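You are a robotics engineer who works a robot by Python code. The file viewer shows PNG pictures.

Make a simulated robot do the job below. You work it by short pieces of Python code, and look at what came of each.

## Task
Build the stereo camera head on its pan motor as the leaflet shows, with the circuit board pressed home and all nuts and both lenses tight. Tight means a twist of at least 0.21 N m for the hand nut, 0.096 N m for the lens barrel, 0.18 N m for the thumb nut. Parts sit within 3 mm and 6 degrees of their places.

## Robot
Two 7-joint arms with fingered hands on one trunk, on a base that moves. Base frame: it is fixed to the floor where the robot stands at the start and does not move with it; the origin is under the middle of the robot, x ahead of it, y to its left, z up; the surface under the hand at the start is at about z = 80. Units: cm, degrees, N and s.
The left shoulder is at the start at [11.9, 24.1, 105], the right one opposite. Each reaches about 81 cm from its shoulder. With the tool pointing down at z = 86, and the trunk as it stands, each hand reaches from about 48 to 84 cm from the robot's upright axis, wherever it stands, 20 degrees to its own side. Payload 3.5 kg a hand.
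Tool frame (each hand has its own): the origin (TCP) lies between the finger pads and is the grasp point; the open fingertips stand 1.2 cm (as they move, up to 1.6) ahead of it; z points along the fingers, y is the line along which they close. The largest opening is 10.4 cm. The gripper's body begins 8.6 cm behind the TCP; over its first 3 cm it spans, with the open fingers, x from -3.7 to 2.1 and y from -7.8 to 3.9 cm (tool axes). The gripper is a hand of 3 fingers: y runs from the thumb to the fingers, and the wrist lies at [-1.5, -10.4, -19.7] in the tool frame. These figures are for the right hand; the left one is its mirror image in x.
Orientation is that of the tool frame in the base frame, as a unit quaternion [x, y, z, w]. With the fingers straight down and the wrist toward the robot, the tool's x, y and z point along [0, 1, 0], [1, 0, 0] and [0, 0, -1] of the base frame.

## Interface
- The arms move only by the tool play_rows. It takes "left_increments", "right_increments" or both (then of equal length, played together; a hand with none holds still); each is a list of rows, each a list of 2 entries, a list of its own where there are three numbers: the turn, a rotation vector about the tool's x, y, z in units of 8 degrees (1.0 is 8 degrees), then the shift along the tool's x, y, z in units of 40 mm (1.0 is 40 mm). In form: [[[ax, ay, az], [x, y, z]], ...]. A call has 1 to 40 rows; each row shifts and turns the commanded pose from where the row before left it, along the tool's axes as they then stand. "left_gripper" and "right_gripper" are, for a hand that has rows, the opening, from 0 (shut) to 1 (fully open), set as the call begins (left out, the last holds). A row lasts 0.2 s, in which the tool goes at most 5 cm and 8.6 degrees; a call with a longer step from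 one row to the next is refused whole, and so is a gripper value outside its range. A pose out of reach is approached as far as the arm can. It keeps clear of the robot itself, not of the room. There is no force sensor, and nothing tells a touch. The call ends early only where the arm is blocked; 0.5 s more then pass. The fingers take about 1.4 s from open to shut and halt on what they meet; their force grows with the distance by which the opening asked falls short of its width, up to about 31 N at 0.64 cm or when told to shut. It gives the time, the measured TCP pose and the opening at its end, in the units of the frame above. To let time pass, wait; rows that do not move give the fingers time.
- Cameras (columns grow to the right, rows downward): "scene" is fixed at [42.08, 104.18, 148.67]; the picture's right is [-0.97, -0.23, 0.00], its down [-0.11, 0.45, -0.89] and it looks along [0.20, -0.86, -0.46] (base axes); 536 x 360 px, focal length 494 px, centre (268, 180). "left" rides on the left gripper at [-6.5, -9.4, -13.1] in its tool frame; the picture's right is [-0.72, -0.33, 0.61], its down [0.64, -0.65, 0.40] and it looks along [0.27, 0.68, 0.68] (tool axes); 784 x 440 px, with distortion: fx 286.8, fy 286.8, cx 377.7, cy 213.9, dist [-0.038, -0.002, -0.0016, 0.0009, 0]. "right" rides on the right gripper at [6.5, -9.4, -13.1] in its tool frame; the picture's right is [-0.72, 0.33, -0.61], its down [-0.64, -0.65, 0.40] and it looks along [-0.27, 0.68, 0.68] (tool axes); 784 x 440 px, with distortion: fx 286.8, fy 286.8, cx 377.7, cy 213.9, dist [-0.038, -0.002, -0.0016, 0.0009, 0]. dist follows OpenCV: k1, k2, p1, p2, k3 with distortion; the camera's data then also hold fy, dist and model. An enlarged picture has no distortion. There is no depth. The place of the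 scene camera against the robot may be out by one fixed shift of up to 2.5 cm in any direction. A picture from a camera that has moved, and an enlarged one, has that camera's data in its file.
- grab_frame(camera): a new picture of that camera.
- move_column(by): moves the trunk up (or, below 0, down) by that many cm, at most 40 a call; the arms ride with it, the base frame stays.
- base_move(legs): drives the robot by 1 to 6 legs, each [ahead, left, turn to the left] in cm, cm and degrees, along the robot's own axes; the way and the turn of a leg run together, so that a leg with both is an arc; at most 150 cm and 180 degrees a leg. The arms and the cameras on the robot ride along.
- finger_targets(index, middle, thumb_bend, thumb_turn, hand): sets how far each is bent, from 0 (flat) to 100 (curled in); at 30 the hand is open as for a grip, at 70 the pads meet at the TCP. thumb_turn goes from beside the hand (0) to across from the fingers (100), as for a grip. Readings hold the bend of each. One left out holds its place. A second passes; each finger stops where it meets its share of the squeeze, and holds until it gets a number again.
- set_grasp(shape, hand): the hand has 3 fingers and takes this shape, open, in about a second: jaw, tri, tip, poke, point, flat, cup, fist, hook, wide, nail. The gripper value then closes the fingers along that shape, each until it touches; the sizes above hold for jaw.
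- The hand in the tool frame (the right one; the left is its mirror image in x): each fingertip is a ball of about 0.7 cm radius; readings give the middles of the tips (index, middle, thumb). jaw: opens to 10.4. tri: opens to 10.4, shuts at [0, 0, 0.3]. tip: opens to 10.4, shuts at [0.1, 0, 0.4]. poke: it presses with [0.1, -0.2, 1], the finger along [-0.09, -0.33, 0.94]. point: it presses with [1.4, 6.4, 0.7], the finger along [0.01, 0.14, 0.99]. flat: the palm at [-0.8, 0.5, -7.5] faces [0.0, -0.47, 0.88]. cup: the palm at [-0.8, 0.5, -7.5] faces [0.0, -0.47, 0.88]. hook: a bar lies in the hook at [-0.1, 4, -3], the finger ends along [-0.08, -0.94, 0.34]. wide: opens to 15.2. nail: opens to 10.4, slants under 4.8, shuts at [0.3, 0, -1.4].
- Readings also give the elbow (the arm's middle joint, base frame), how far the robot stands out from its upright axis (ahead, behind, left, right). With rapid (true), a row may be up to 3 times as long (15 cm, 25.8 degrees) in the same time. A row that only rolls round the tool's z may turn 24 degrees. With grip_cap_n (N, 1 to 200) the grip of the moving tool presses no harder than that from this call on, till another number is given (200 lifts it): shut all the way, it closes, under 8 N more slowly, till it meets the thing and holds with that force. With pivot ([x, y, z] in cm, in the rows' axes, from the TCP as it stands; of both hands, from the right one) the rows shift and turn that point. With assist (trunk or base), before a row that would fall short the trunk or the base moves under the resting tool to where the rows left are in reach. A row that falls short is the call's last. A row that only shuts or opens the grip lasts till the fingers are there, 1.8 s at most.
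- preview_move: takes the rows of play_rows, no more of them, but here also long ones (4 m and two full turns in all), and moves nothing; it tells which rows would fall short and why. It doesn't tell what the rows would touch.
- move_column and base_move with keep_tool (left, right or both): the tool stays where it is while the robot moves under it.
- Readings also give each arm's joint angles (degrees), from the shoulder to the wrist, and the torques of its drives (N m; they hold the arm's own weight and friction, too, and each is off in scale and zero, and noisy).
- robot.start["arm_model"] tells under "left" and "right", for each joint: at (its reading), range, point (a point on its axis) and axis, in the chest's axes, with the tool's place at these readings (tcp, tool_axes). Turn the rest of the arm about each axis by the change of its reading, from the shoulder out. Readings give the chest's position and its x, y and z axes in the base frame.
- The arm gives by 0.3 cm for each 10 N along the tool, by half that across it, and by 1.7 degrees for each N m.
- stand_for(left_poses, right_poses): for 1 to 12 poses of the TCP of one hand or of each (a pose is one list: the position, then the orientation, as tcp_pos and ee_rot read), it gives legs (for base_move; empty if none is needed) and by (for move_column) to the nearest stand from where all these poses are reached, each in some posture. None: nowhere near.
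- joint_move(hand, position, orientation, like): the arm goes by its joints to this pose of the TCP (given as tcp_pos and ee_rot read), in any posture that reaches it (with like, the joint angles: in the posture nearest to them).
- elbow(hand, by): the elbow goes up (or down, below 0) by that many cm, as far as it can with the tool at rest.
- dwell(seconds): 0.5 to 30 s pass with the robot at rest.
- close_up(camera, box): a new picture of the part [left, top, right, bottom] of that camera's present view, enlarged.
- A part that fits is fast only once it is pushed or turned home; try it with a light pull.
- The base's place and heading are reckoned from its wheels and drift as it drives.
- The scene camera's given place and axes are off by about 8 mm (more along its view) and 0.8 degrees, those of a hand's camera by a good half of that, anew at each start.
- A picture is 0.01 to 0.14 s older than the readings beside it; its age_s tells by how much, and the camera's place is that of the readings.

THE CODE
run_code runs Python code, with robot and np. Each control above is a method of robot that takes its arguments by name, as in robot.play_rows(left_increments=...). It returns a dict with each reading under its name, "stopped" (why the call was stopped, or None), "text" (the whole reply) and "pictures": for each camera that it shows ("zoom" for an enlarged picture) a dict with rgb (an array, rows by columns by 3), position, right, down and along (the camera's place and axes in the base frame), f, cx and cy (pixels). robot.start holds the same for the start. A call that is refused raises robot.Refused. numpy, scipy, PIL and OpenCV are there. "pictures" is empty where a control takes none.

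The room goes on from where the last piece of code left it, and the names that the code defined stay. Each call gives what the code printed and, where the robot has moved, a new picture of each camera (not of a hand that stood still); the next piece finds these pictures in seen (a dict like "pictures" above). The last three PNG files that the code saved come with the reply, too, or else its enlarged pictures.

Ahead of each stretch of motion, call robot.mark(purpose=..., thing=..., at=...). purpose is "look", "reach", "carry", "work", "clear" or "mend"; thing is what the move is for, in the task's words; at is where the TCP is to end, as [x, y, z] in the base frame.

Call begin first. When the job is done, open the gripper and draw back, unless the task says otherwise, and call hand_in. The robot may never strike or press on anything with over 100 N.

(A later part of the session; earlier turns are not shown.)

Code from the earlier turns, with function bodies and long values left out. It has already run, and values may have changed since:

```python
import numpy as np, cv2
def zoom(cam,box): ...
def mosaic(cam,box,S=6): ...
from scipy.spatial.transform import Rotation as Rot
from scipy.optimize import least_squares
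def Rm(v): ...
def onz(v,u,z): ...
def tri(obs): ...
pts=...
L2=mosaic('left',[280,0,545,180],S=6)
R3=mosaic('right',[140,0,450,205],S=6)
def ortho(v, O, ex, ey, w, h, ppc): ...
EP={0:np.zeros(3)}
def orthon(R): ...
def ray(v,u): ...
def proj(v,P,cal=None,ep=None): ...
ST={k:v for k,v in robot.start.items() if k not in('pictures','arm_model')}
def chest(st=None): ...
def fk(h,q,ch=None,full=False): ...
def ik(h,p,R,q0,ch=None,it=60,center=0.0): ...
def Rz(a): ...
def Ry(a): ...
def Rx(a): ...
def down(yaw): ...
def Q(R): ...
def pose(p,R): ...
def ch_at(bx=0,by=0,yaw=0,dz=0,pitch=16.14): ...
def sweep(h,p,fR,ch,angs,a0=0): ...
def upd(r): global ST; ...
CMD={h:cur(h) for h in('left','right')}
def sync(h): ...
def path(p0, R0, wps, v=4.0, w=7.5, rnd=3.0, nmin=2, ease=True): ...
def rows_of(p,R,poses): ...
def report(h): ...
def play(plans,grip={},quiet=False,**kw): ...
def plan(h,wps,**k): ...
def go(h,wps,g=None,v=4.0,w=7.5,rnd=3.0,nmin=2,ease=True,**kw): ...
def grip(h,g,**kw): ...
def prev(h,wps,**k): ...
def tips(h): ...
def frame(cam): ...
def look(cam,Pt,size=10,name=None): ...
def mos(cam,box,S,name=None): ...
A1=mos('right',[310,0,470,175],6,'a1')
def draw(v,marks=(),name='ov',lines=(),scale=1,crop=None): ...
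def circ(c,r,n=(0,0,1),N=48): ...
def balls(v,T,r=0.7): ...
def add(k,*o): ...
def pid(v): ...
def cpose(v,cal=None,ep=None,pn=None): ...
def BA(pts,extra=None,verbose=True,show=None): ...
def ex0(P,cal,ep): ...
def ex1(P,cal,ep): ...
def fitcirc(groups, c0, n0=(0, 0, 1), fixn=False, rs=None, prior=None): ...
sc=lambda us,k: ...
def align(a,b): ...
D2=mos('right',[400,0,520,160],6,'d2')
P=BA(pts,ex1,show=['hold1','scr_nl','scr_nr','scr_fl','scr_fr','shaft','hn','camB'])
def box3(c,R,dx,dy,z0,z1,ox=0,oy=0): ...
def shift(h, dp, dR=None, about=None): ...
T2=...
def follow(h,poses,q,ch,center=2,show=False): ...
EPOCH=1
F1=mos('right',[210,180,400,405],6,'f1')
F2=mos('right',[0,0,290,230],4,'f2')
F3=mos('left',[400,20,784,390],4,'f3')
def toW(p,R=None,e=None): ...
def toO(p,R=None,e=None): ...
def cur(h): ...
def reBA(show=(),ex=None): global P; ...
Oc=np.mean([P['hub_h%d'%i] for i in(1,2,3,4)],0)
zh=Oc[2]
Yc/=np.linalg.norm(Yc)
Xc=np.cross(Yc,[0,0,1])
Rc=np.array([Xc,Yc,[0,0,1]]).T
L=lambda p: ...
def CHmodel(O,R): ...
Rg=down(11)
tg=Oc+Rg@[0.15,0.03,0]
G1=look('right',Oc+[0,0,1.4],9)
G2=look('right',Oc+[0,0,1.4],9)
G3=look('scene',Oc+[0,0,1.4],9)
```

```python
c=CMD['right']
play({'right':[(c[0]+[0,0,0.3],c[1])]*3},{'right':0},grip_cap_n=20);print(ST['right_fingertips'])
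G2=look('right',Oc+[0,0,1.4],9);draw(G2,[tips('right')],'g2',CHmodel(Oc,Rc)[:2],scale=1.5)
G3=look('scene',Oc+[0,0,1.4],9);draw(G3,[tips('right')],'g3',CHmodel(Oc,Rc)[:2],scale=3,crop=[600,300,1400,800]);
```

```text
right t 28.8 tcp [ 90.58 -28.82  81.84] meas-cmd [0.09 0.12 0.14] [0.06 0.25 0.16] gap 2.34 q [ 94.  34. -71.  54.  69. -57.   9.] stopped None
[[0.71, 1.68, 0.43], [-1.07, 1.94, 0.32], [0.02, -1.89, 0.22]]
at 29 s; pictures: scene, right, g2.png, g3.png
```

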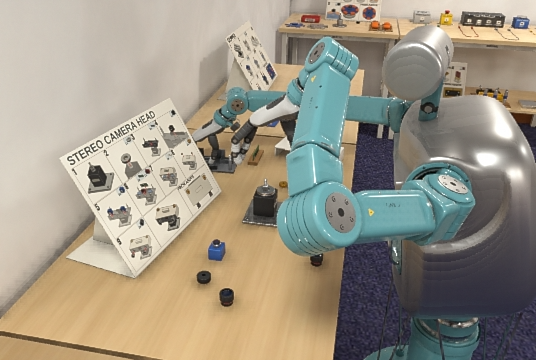

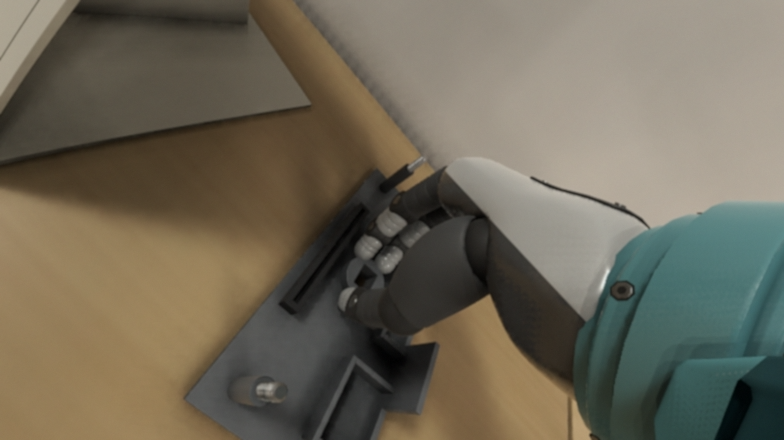

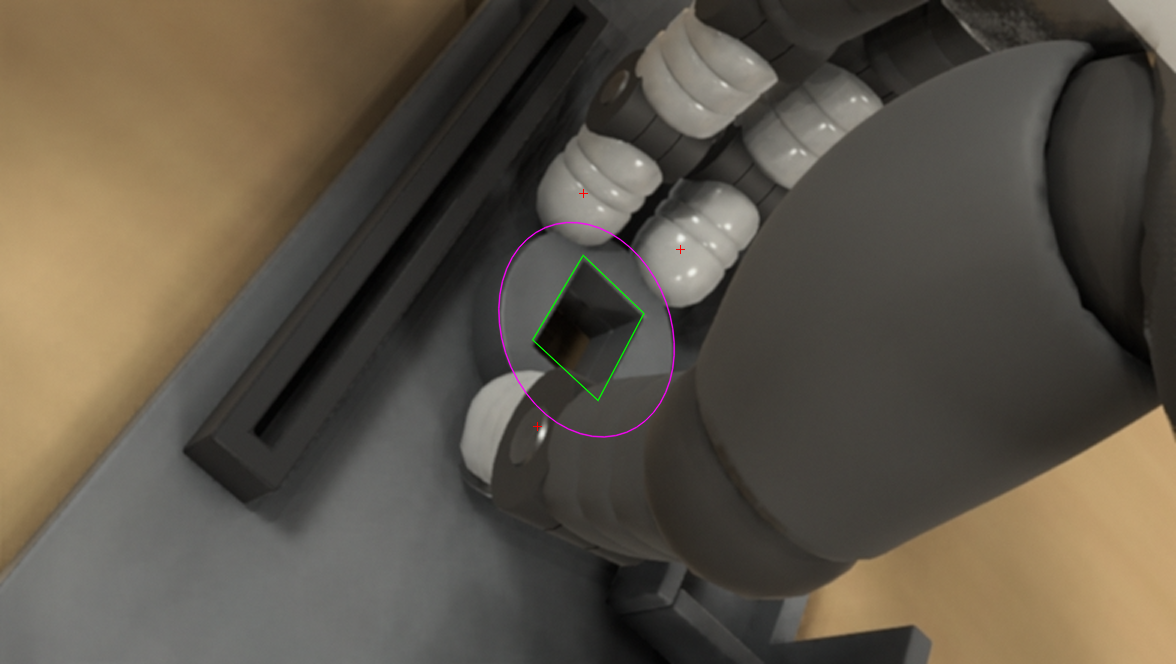

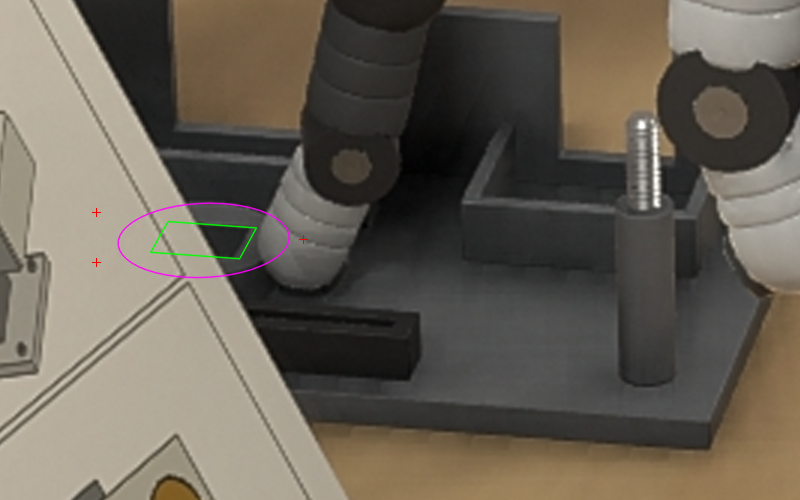

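```python
robot.mark(purpose='carry',thing='chassis',at=[65.7,-5.5,89.2])
p0,R0=cur('right');OcT=R0.T@(Oc-p0);RcT=R0.T@Rc
go('right',[(CMD['right'][0]+[0,0,0.9],None)],v=0.4);print(ST['right_fingertips'])
p,R=cur('right');O_=p+R@OcT;R_c=R@RcT
G2=look('right',O_+[0,0,1.4],20);draw(G2,[tips('right')],'g2',CHmodel(O_,R_c),scale=1.5)
G3=look('scene',O_+[-4,0,1.4],9);draw(G3,[tips('right')],'g3',CHmodel(O_,R_c),scale=2);
```

```text
right t 30.1 tcp [ 90.59 -28.98  82.54] meas-cmd [ 0.1  -0.04 -0.06] [-0.02  0.16  0.09] gap 1.74 q [ 94.  34. -70.  55.  69. -58.   9.] stopped None
[[0.56, 1.24, 0.28], [-1.09, 1.71, 0.45], [0.13, -1.27, 0.16]]
at 30 s; pictures: scene, right, g2.png, g3.png
```

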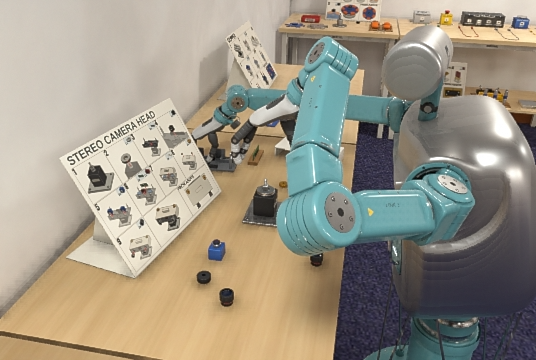

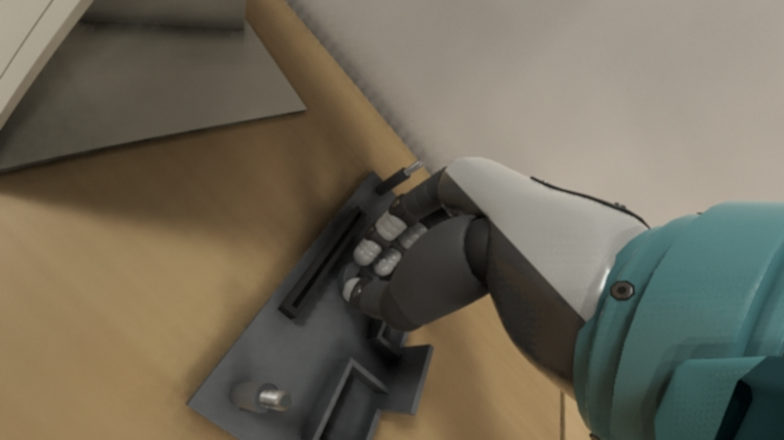

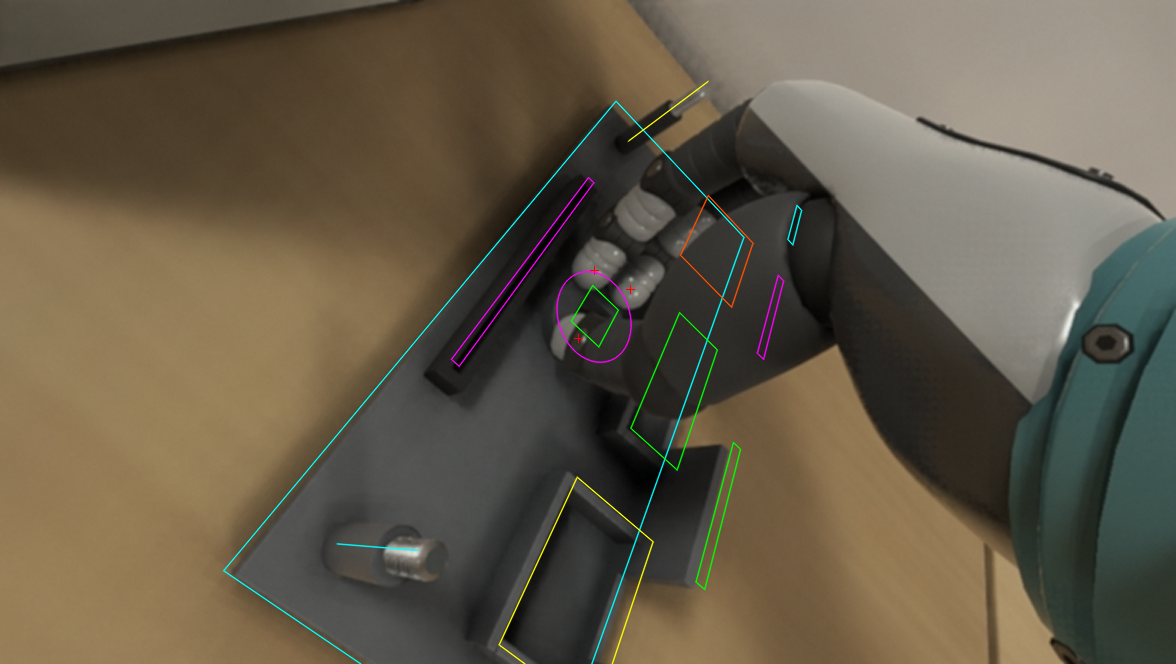

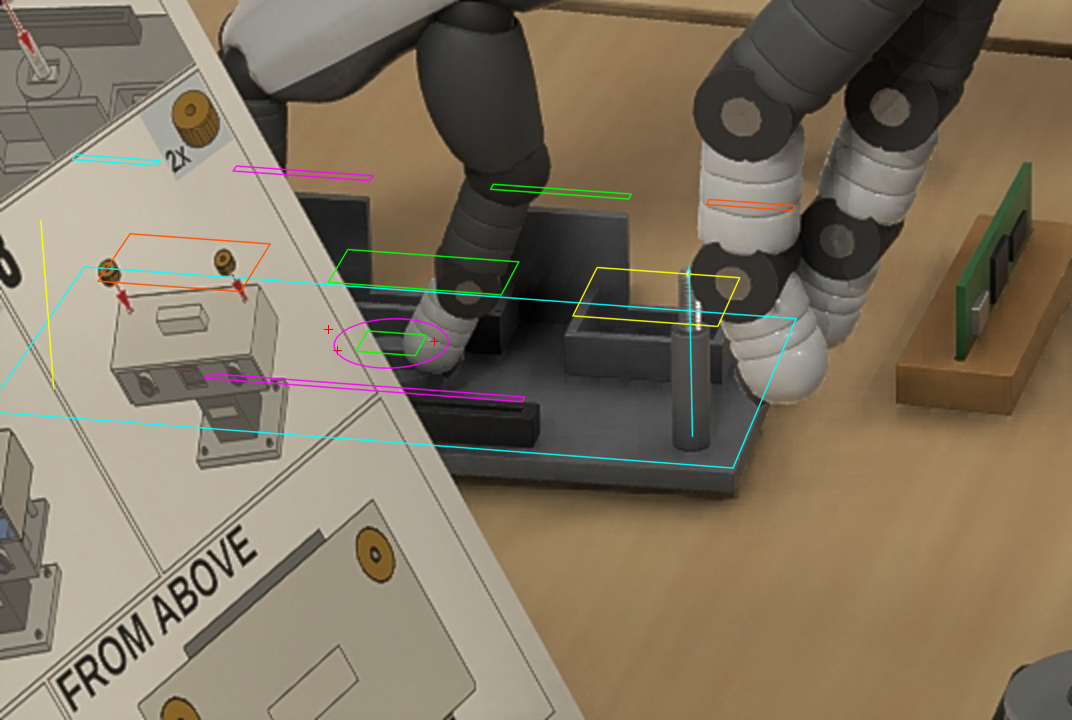

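```python
robot.mark(purpose='mend',thing='chassis',at=[90.5,-29,81.5])
go('right',[(CMD['right'][0]+[0,0,-0.45],None)],v=0.4)
grip('right',4.0)
go('right',[([tg[0],tg[1],84.3],Rg)],v=1.5)
r=upd(robot.set_grasp(shape='nail',hand='right'));print(ST['right_fingertips'],ST['right_bend'])
grip('right',4.2);print(ST['right_fingertips'],ST['right_bend'])
G2=look('right',Oc+[0,0,1.4],20);draw(G2,[tips('right')],'g2',CHmodel(Oc,Rc),scale=1.5)
G3=look('scene',Oc+[-4,0,3.4],9);draw(G3,[tips('right')],'g3',CHmodel(Oc,Rc),scale=2);
```

```text
right t 31.3 tcp [ 90.57 -28.81  82.35] meas-cmd [0.08 0.13 0.2 ] [ 0.02 -0.16  0.09] gap 1.74 q [ 94.  34. -70.  55.  69. -58.   9.] stopped None
right t 33.1 tcp [ 90.58 -28.81  82.33] meas-cmd [0.09 0.13 0.18] [-0.09  0.07  0.09] gap 3.93 q [ 94.  34. -70.  55.  69. -58.   9.] stopped None
right t 33.9 tcp [ 90.62 -28.8   84.36] meas-cmd [0.08 0.09 0.06] [-0.09  0.07  0.09] gap 3.93 q [ 97.  34. -72.  55.  71. -60.   9.] stopped None
[[0.01, 5.86, 0.19], [-0.93, -0.25, -4.48], [0.05, -5.81, 0.1]] [30.0, 91.0, 35.0, 98.0]
right t 36.6 tcp [ 90.62 -28.82  84.33] meas-cmd [0.08 0.07 0.03] [-0.09  0.07  0.09] gap 4.28 q [ 97.  34. -72.  55.  71. -60.   9.] stopped None
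[[0.14, 2.79, -1.43], [-0.95, -0.37, -4.73], [0.24, -2.94, -1.57]] [63.0, 93.0, 41.0, 100.0]
at 37 s; pictures: scene, right, g2.png, g3.png
```

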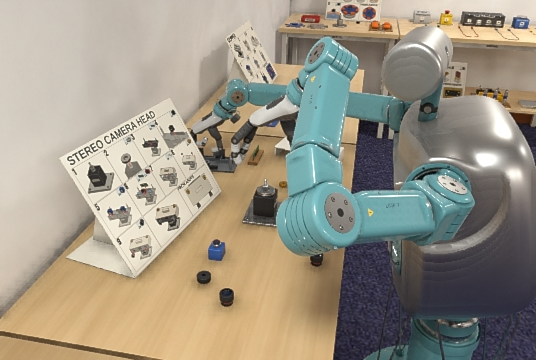

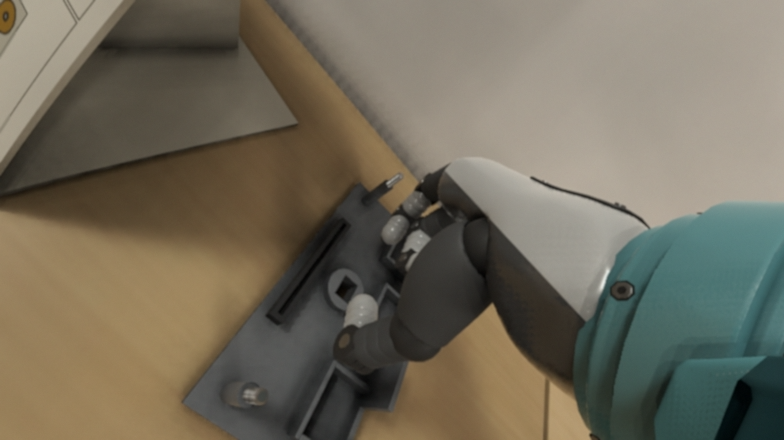

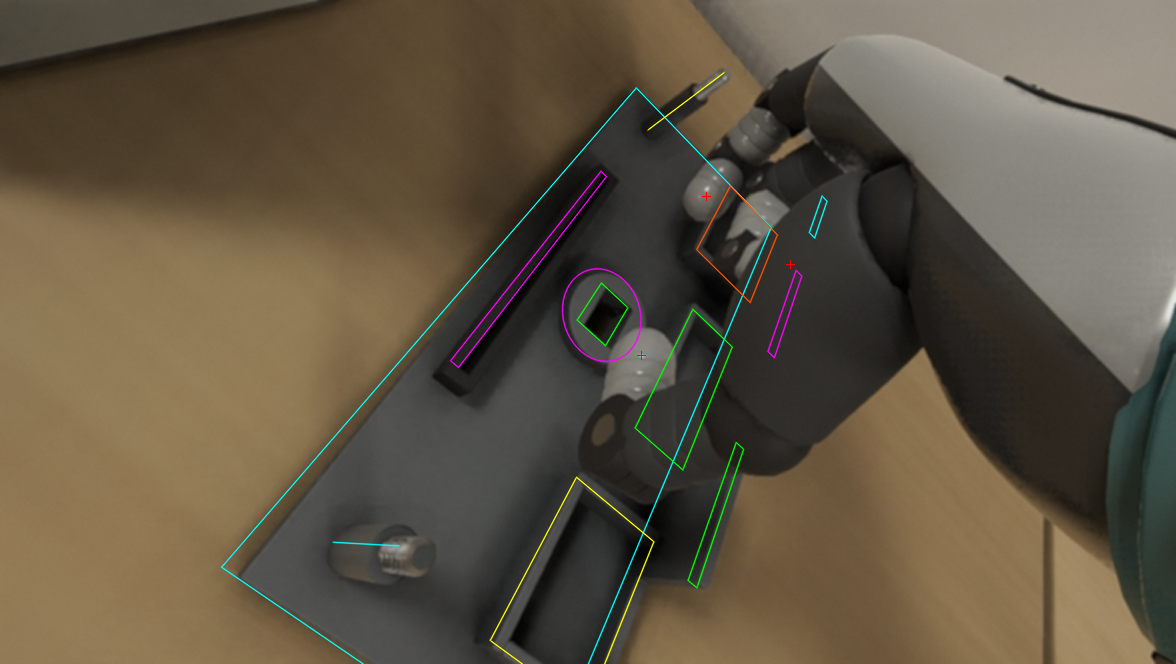

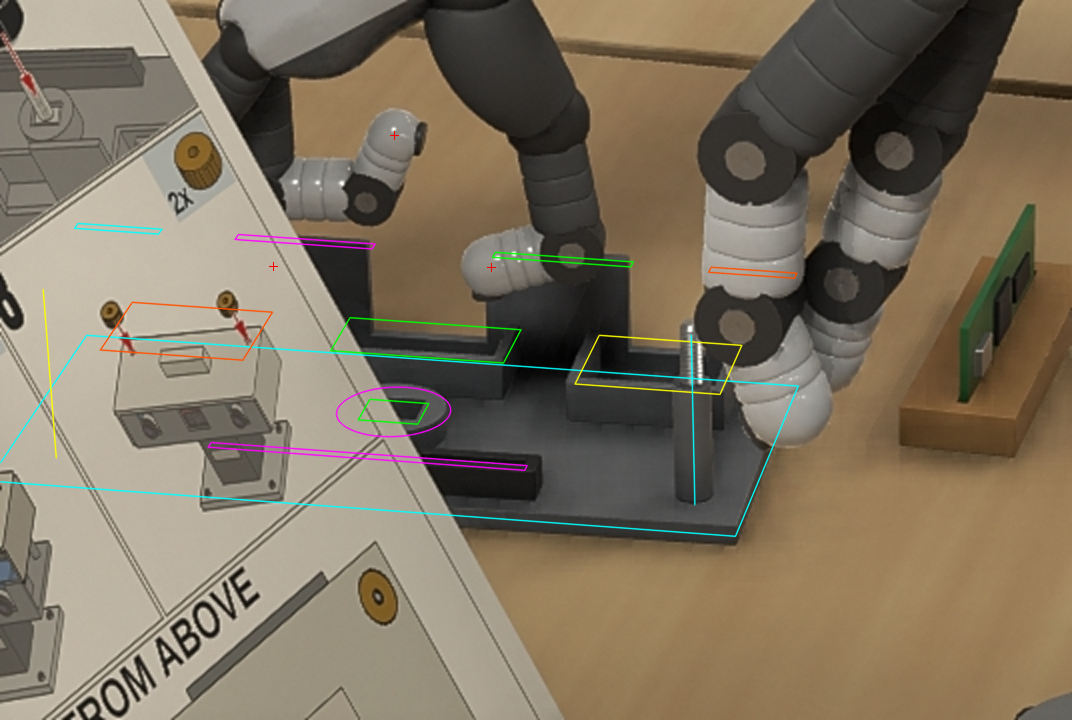

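```python
G4=mos('right',[175,165,425,440],4,'g4')
```

```text
at 37 s; pictures: g4.png
```

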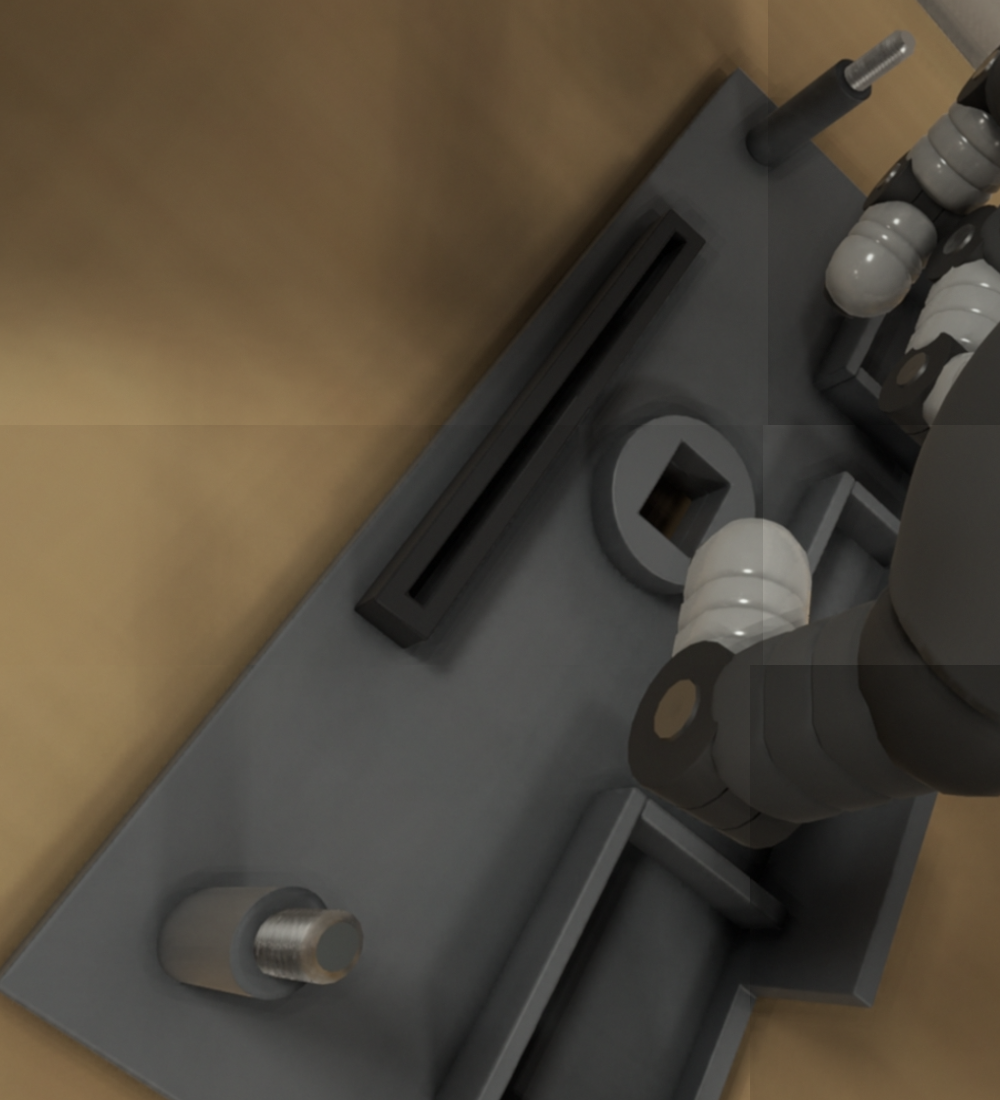

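```python
CP=dict(postA=(2.35,8.55,5.39),postB=(2.35,-8.55,5.39),rA=(3.89,9.9,.5),rB=(3.89,-9.9,.5),h1=(.63,-.74,1.4),h2=(-.63,-.74,1.4),h3=(-.63,.86,1.4),h4=(.63,.86,1.4),
 slotA=(2.86,4.25,1.48),slotB=(2.86,-4.2,1.48),w2a=(-5.12,5.5,3.85),w3a=(-5.12,-1.6,3.85),w2b=(-5.12,1.66,3.85),w3b=(-5.12,-5.5,3.85),w1a=(-5.12,9.92,3.85),w1b=(-5.12,7.64,3.85),w4a=(-5.12,-7.6,3.85),w4b=(-5.12,-9.92,3.85))
for k in('h1','h2','h3','h4'): CP[k]=(CP[k][0],np.sign(CP[k][1])*0.8,1.4)
def fitpose(obs,O0,R0,sp=(5,5,5),sr=(1,1,1),quiet=False):
    def un(x): return O0+x[:3],cv2.Rodrigues(x[3:])[0]@R0
    def res(x):
        O,R=un(x);r=[]
        for v,u,m in obs:
            o,d=ray(v,u);e=O+R@np.array(m,float)-o;r+=list((e-d*(d@e))/0.04)
        return np.r_[r,x[:3]/sp,x[3:]/sr]
    s=least_squares(res,np.zeros(6));O,R=un(s.x)
    if not quiet: print('O',O,'ypr',Rot.from_matrix(R).as_euler('ZYX',degrees=True),'res',np.linalg.norm(s.fun[:-6].reshape(-1,3),axis=1)*0.04)
    return O,R
Oc,Rc=fitpose([(G4,u,CP[k]) for k,u in dict(postA=(339,946),postB=(906,42),rB=(738,70),h1=(682,441),h2=(729,485),h4=(640,513),slotA=(414,596),slotB=(681,236),w2a=(872,1005)).items()],Oc,Rc,sp=(5,5,.08),sr=(.002,.002,1))
Rg=down(8)
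tg=Oc+Rc@[-0.2,0,0]-Rg@[0.2,-0.07,0]-[0.08,0.07,0]
go('right',[([tg[0],tg[1],82],Rg),([tg[0],tg[1],80.0],Rg)],v=1.0)
print(tips('right'))
G2=look('right',Oc+[0,0,1.4],11);draw(G2,[tips('right')],'g2',CHmodel(Oc,Rc)[:2],scale=1.5)
G3=look('scene',Oc+[0,0,1.4],9);draw(G3,[tips('right')],'g3',CHmodel(Oc,Rc)[:2],scale=3,crop=[600,300,1400,800]);
```

```text
O [ 90.67 -29.3   79.99] ypr [96.39 -0.05  0.03] res [0.05 0.04 0.01 0.03 0.06 0.05 0.07 0.02 0.02]
right t 38.3 tcp [ 90.5  -29.64  79.88] meas-cmd [-0.21  0.12 -0.12] [-0.09  0.08  0.16] gap 4.24 q [ 93.  34. -73.  54.  68. -55.  12.] stopped None
[[ 93.25 -29.1   81.31]
 [ 90.28 -30.63  84.61]
 [ 87.56 -29.82  81.45]]
at 38 s; pictures: scene, right, g2.png, g3.png
```

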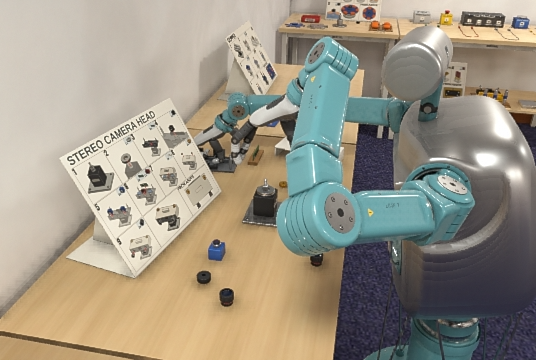

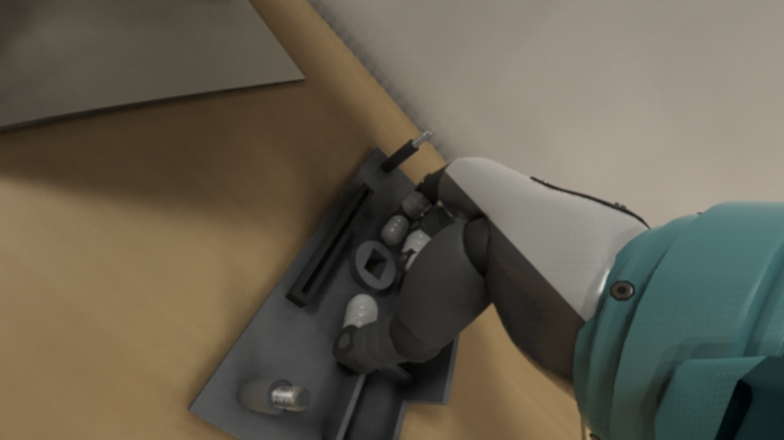

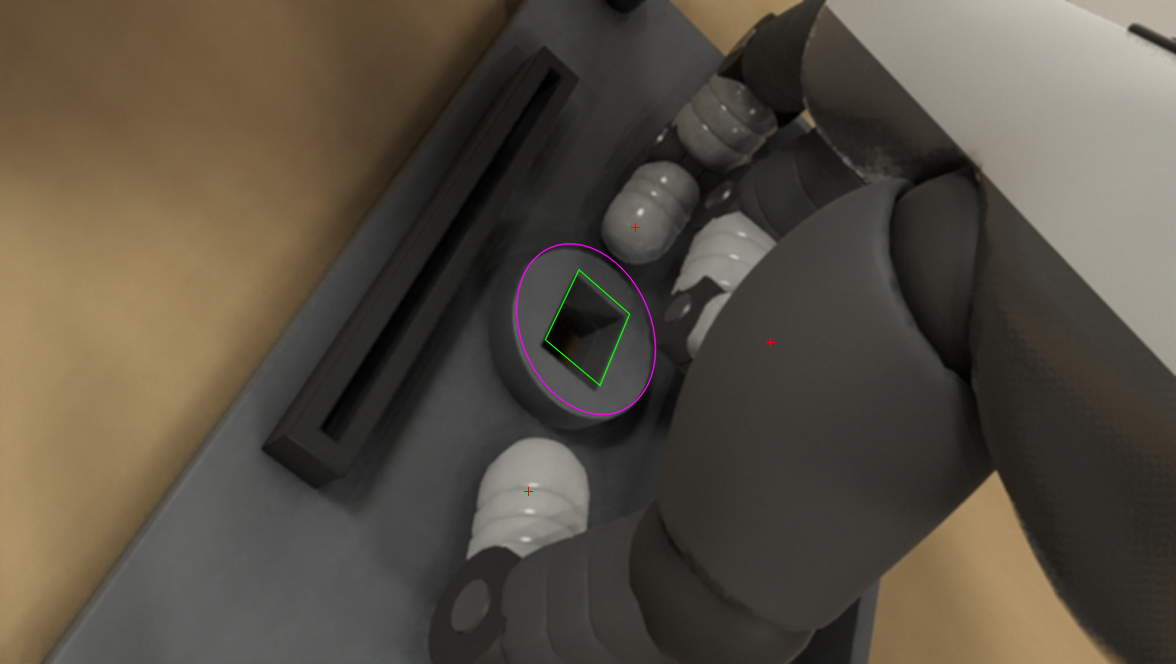

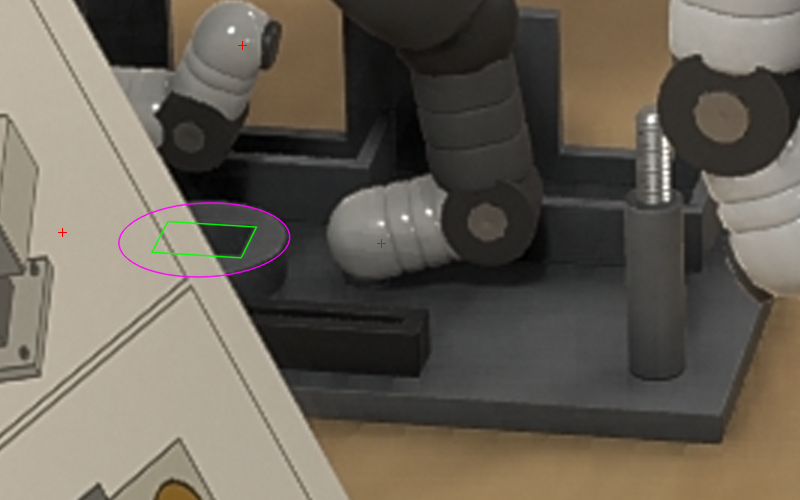

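```python
c=CMD['right'];Rn=c[1]@Rx(-1.5)
print('thumb dz',(Rn@[0.24,-2.94,-1.57]-c[1]@[0.24,-2.94,-1.57])[2])
go('right',[(c[0]+[0.2,-0.03,-0.3],Rn)],v=0.3);print(tips('right'))
c=CMD['right']
play({'right':[c]*2},{'right':0},grip_cap_n=25);print(ST['right_fingertips'],tips('right'))
G2=look('right',Oc+[0,0,1.4],11);draw(G2,[tips('right')],'g2',CHmodel(Oc,Rc)[:2],scale=1.5)
G3=look('scene',Oc+[0,0,1.4],9);draw(G3,[tips('right')],'g3',CHmodel(Oc,Rc)[:2],scale=3,crop=[600,300,1400,800]);
```

```text
thumb dz -0.07749822781352211
right t 39.1 tcp [ 90.97 -29.66  80.04] meas-cmd [0.06 0.13 0.34] [ 0.05  0.2  -0.16] gap 4.22 q [ 92.  34. -72.  55.  67. -54.  13.] stopped None
[[ 93.69 -29.15  81.53]
 [ 90.63 -30.67  84.76]
 [ 87.99 -29.83  81.54]]
right t 40.5 tcp [ 90.87 -29.74  79.93] meas-cmd [-0.04  0.05  0.23] [ 0.05  0.2  -0.16] gap 2.53 q [ 92.  35. -72.  55.  67. -54.  13.] stopped None
[[0.21, 1.92, -1.41], [-0.9, -0.39, -5.06], [0.21, -2.19, -1.51]] [[ 92.72 -29.28  81.38]
 [ 90.5  -30.71  84.98]
 [ 88.64 -29.84  81.39]]
at 40 s; pictures: scene, right, g2.png, g3.png
```

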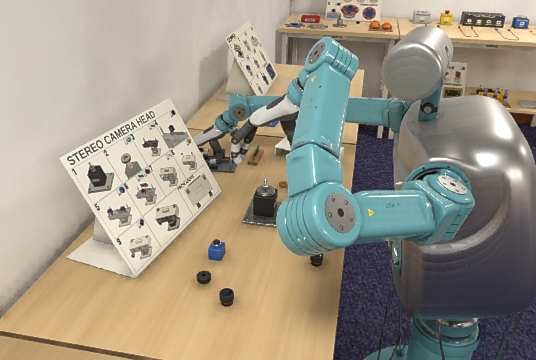

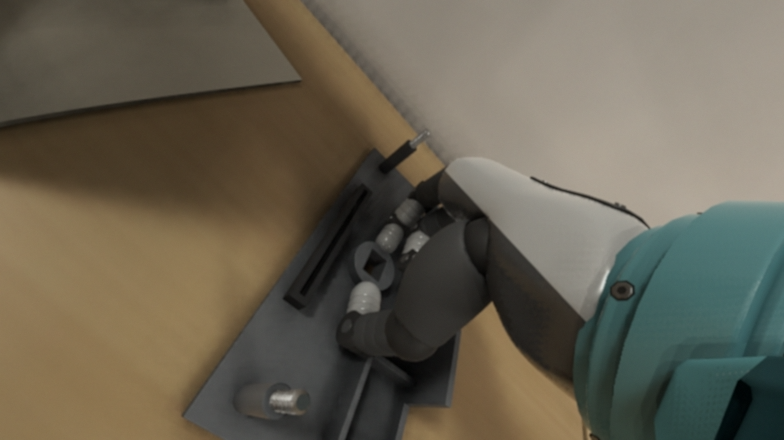

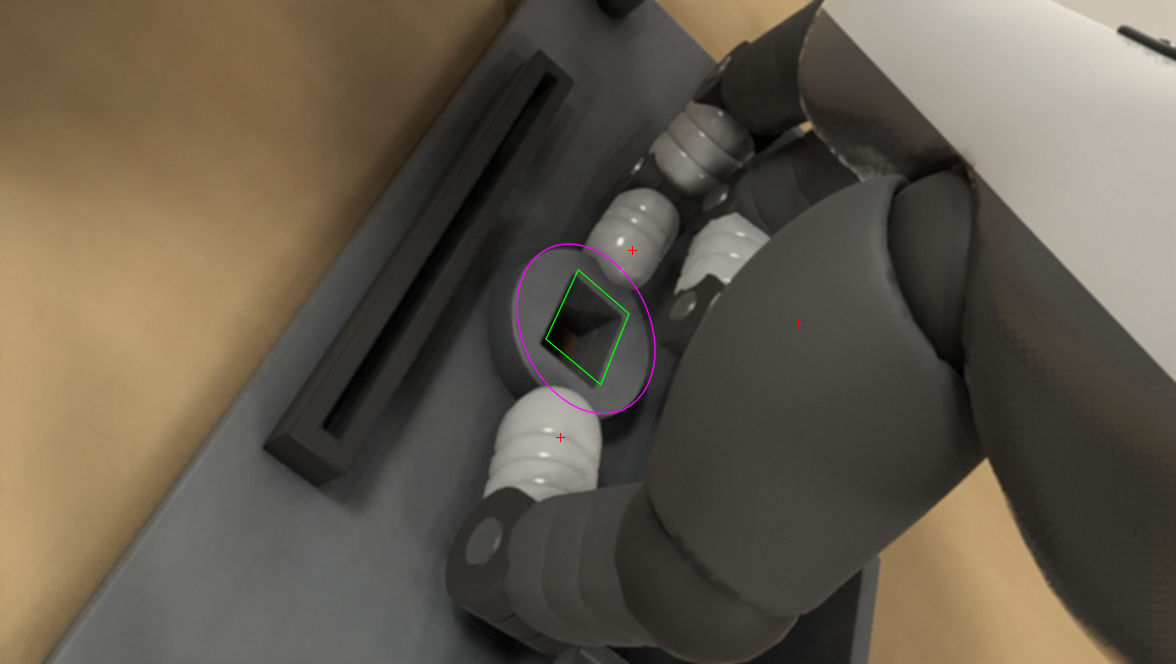

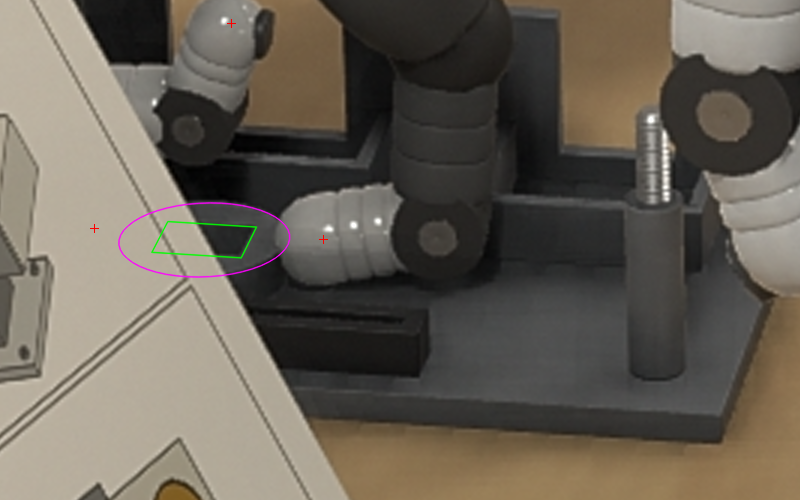

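```python
robot.mark(purpose='carry',thing='chassis',at=[65.7,-5.5,87.5])
p0,R0=cur('right');OcT=R0.T@(Oc-p0);RcT=R0.T@Rc
go('right',[(CMD['right'][0]+[0,0,1.2],None)],v=0.5);print(ST['right_fingertips'])
p,R=cur('right');O_=p+R@OcT;R_c=R@RcT
G2=look('right',O_+[0,0,1.4],20);draw(G2,[tips('right')],'g2',CHmodel(O_,R_c),scale=1.5)
G3=look('scene',O_+[-4,0,1.4],9);draw(G3,[tips('right')],'g3',CHmodel(O_,R_c),scale=2);
```

```text
right t 41.8 tcp [ 90.98 -29.76  80.85] meas-cmd [ 0.07  0.03 -0.05] [ 0.03  0.37 -0.  ] gap 2.26 q [ 93.  35. -72.  55.  68. -55.  13.] stopped None
[[0.2, 1.8, -1.35], [-0.89, -0.29, -5.9], [0.17, -2.07, -1.38]]
at 42 s; pictures: scene, right, g2.png, g3.png
```

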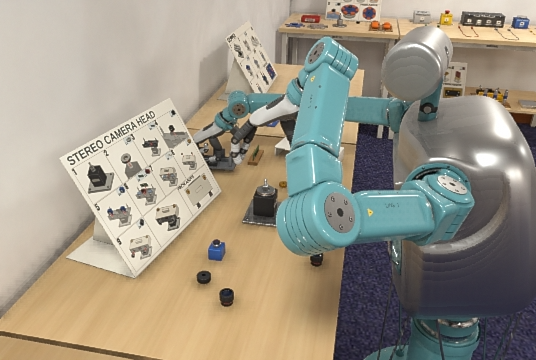

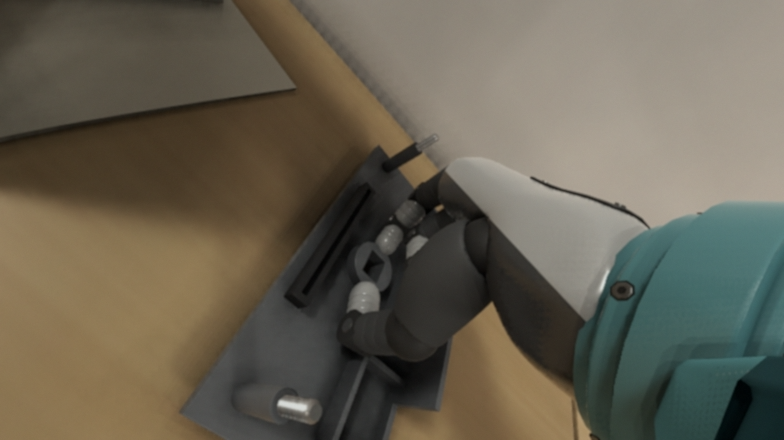

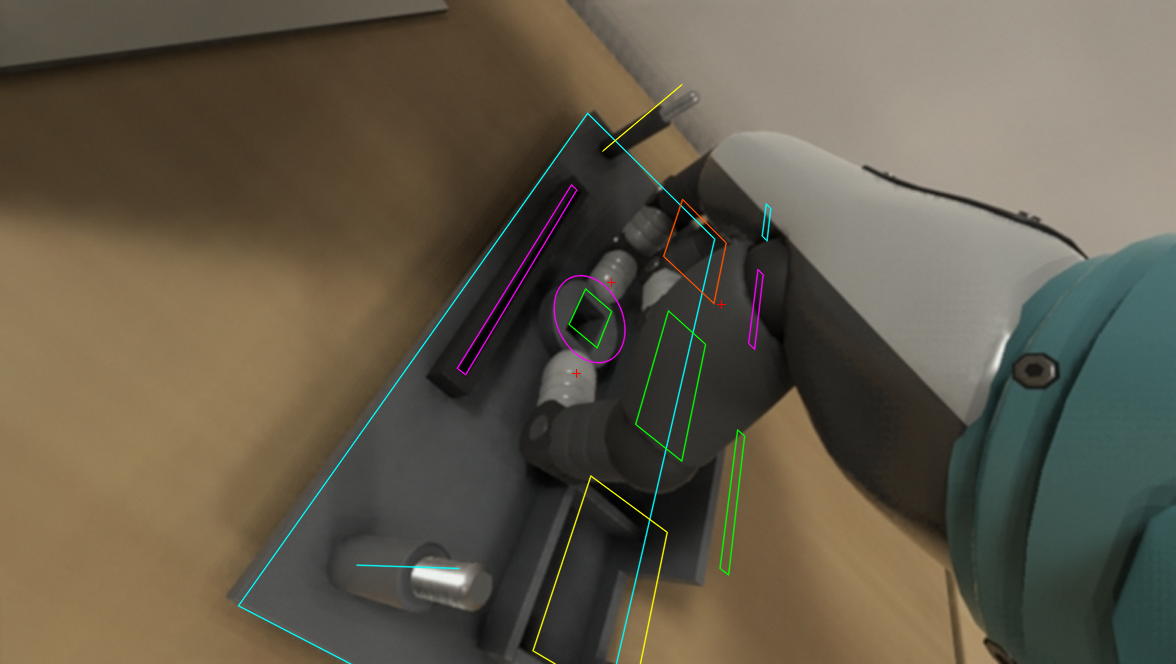

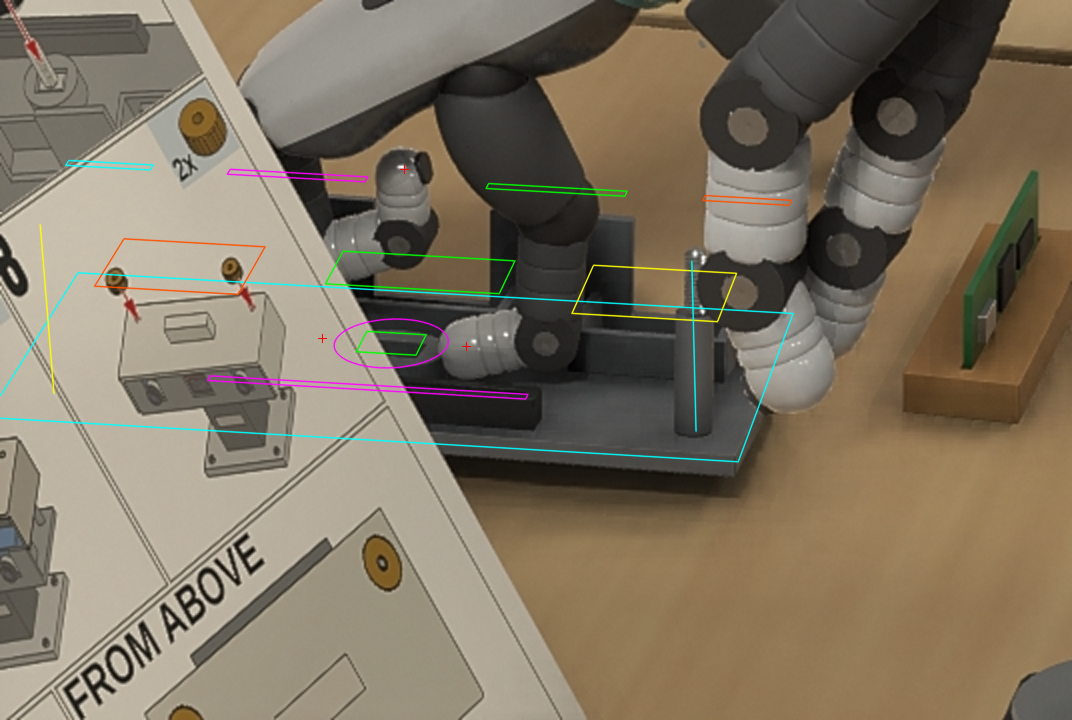

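```python
O1=np.array([90.54,-29.04,80.05]);R1_=Rz(95.16);L=lambda p:R1_.T@(p-O1)
for nm,o in dict(midsill_out=[(F1,(935,670)),(D2,(416,538)),(A1,(434,351))],midsill_in=[(F1,(920,660)),(D2,(405,531)),(A1,(423,344))],camsill_out=[(F1,(752,1026)),(D2,(437,742)),(A1,(463,525))],camsill_in=[(F1,(738,1013)),(D2,(424,738)),(A1,(450,519))],
  slot_rear=[(F1,(385,634)),(D2,(174,526)),(A1,(187,314))],slot_rear_b=[(F1,(369,644)),(D2,(149,550)),(A1,(170,339))]).items():
    p,e=tri(o);print(nm,L(p),np.array(e))
for a in(-50,-60,-70,-80,-86):
    r=robot.preview_move(right_increments=rows_of(*CMD['right'],plan('right',[(CMD['right'][0]+[-2,0,-1],Rz(a-8)@CMD['right'][1])])));print(a,r['text'])
```

```text
midsill_out [-5.12 -1.6   1.21] [0.   0.03 0.02]
midsill_in [-4.73 -1.55  1.21] [0.03 0.03 0.03]
camsill_out [-5.08  5.57  1.29] [0.03 0.04 0.05]
camsill_in [-4.78  5.5   1.18] [0.01 0.01 0.  ]
slot_rear [3.35 4.56 1.46] [0.01 0.02 0.01]
slot_rear_b [3.33 4.49 0.65] [0.01 0.03 0.02]
-50 every row is in reach
right fingertips at the last pose, as now bent (base frame): [[90.3, -30.9, 81.3], [88.0, -29.9, 85.9], [87.8, -27.9, 81.3]]
-60 every row is in reach
right fingertips at the last pose, as now bent (base frame): [[90.0, -31.1, 81.3], [88.0, -29.7, 85.9], [88.1, -27.7, 81.3]]
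-70 every row is in reach
right fingertips at the last pose, as now bent (base frame): [[89.8, -31.2, 81.3], [88.0, -29.5, 85.9], [88.4, -27.6, 81.3]]
-80 right hand would fall short: row 14 (row 14: the arm is stretched; short by 0.2 cm and 3.0 degrees; the last pose is in reach with the trunk moved by -15.0 cm; with assist the robot looks for a place from which the rows are in reach)
right fingertips at the last pose, as now bent (base frame): [[89.5, -31.3, 81.3], [88.1, -29.3, 85.8], [88.8, -27.5, 81.3]]
-86 right hand would fall short: row 14 (row 14: the arm is stretched; short by 0.1 cm and 5.0 degrees; the last pose is in reach with the trunk moved by -15.0 cm; with assist the robot looks for a place from which the rows are in reach)
right fingertips at the last pose, as now bent (base frame): [[89.3, -31.4, 81.3], [88.1, -29.2, 85.9], [89.0, -27.5, 81.3]]
at 42 s; pictures: scene
```

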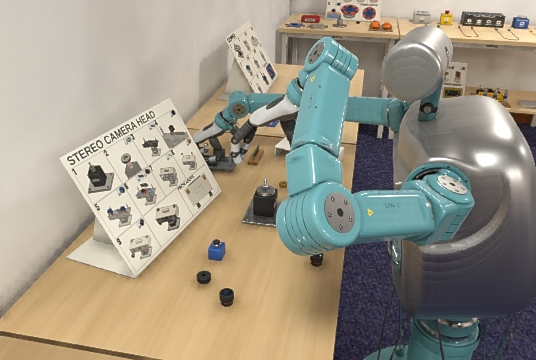

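```python
c=CMD['right'];z0=79.95
wp=[([c[0][0],c[0][1],z0+0.15],c[1]),([c[0][0],c[0][1]-1.3,z0+0.15],Rz(-38)@c[1]),([c[0][0]-2.2,c[0][1]-2.3,z0+0.15],Rz(-70)@c[1]),([c[0][0]-2.2,c[0][1]-2.3,z0],Rz(-70)@c[1])]
r=prev('right',wp,v=0.7,w=5)
r2=prev('right',wp+[([88.3,-32,86],down(-30)),([88.2,-32,85],down(26)),([88.2,-32,81.3],down(26))])
if 'every row is in reach' in r['text'] and 'every row is in reach' in r2['text']:
    robot.mark(purpose='mend',thing='chassis',at=[float(x) for x in wp[-1][0]])
    go('right',wp,v=0.7,w=5,rnd=0.3);print(ST['right_fingertips'])
    p,R=cur('right');O_=p+R@OcT;R_c=R@RcT
    G2=look('right',O_+[0,0,1.4],20);draw(G2,[tips('right')],'g2',CHmodel(O_,R_c),scale=1.5)
```

```text
every row is in reach
right fingertips at the last pose, as now bent (base frame): [[89.8, -33.4, 81.3], [87.8, -32.0, 85.9], [88.0, -30.0, 81.3]]
every row is in reach
right fingertips at the last pose, as now bent (base frame): [[89.8, -30.9, 82.7], [88.4, -32.8, 87.3], [86.3, -32.6, 82.8]]
right t 45.6 tcp [ 88.66 -32.04  80.05] meas-cmd [-0.05  0.05  0.1 ] [0.04 0.15 0.35] gap 2.22 q [ 95.  21. -78.  48.  39. -88.  88.] stopped None
[[0.2, 1.8, -1.35], [-0.9, -0.25, -5.88], [0.49, -2.14, -1.42]]
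at 46 s; pictures: scene, right, g2.png
```

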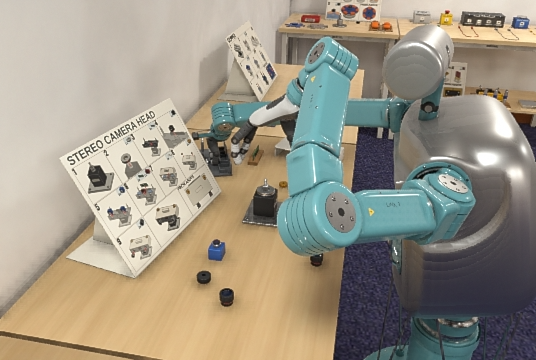

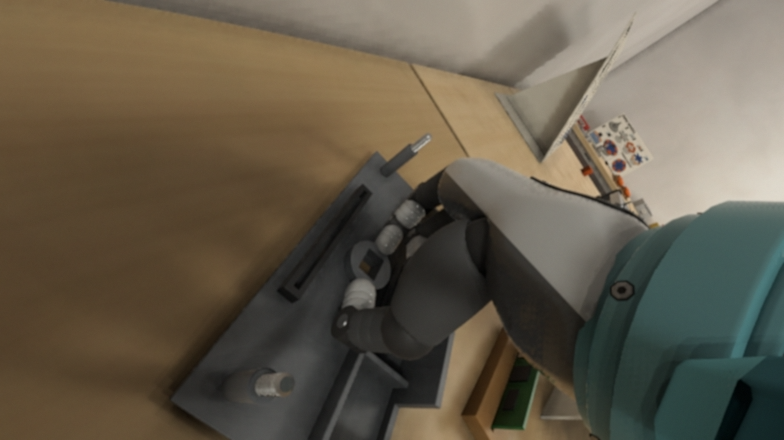

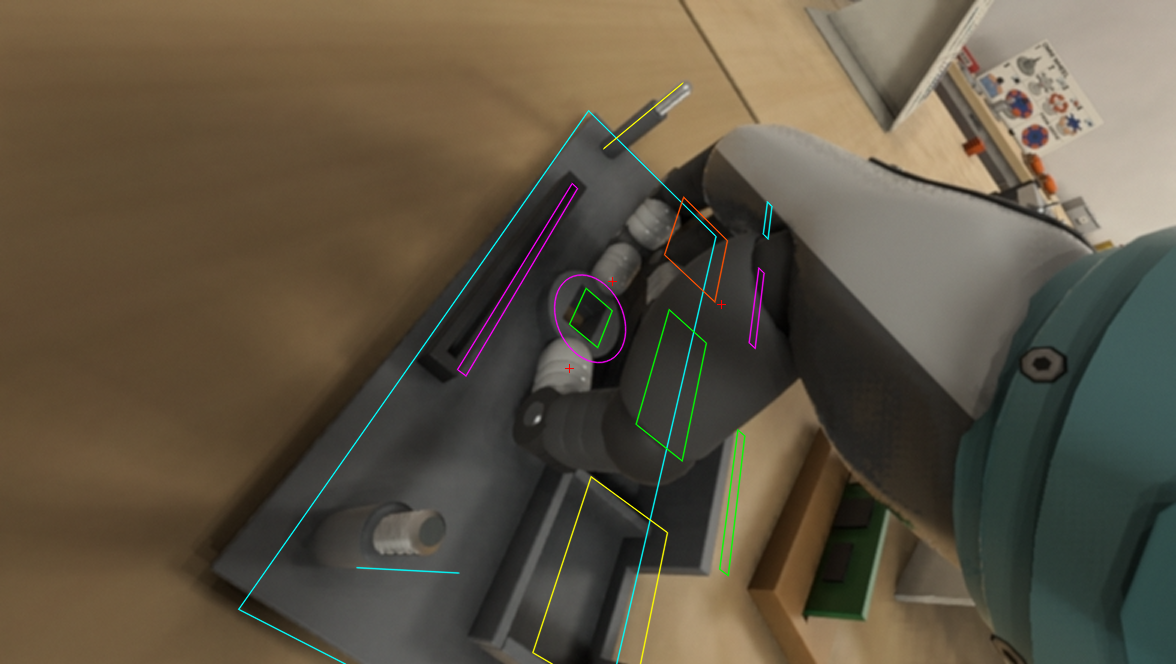

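```python
grip('right',3.9)
c=CMD['right']
go('right',[(c[0]+[0,0,3.5],c[1]),([88.2,-32.2,86.5],down(-35)),([87.9,-32.2,86.5],down(23))],v=2.5)
r=upd(robot.set_grasp(shape='jaw',hand='right'));print(ST['right_fingertips'],ST['right_finger_gap'])
H1=mos('right',[230,120,500,420],4,'h1');H2=look('scene',[86,-32,82],12,'h2')
```

```text
right t 47.2 tcp [ 88.68 -32.    80.05] meas-cmd [-0.03  0.09  0.1 ] [-0.04  0.01 -0.13] gap 4.27 q [ 95.  21. -78.  47.  39. -88.  88.] stopped None
right t 50.7 tcp [ 87.98 -32.04  86.59] meas-cmd [0.08 0.16 0.09] [-0.13  0.22  0.07] gap 4.03 q [ 96.  41. -67.  58.  80. -64.  -9.] stopped None
[[0.59, 5.51, 0.28], [-1.06, 5.5, 0.36], [0.05, -5.8, 0.23]] 9.54
at 54 s; pictures: scene, right, h1.png, h2.png
```

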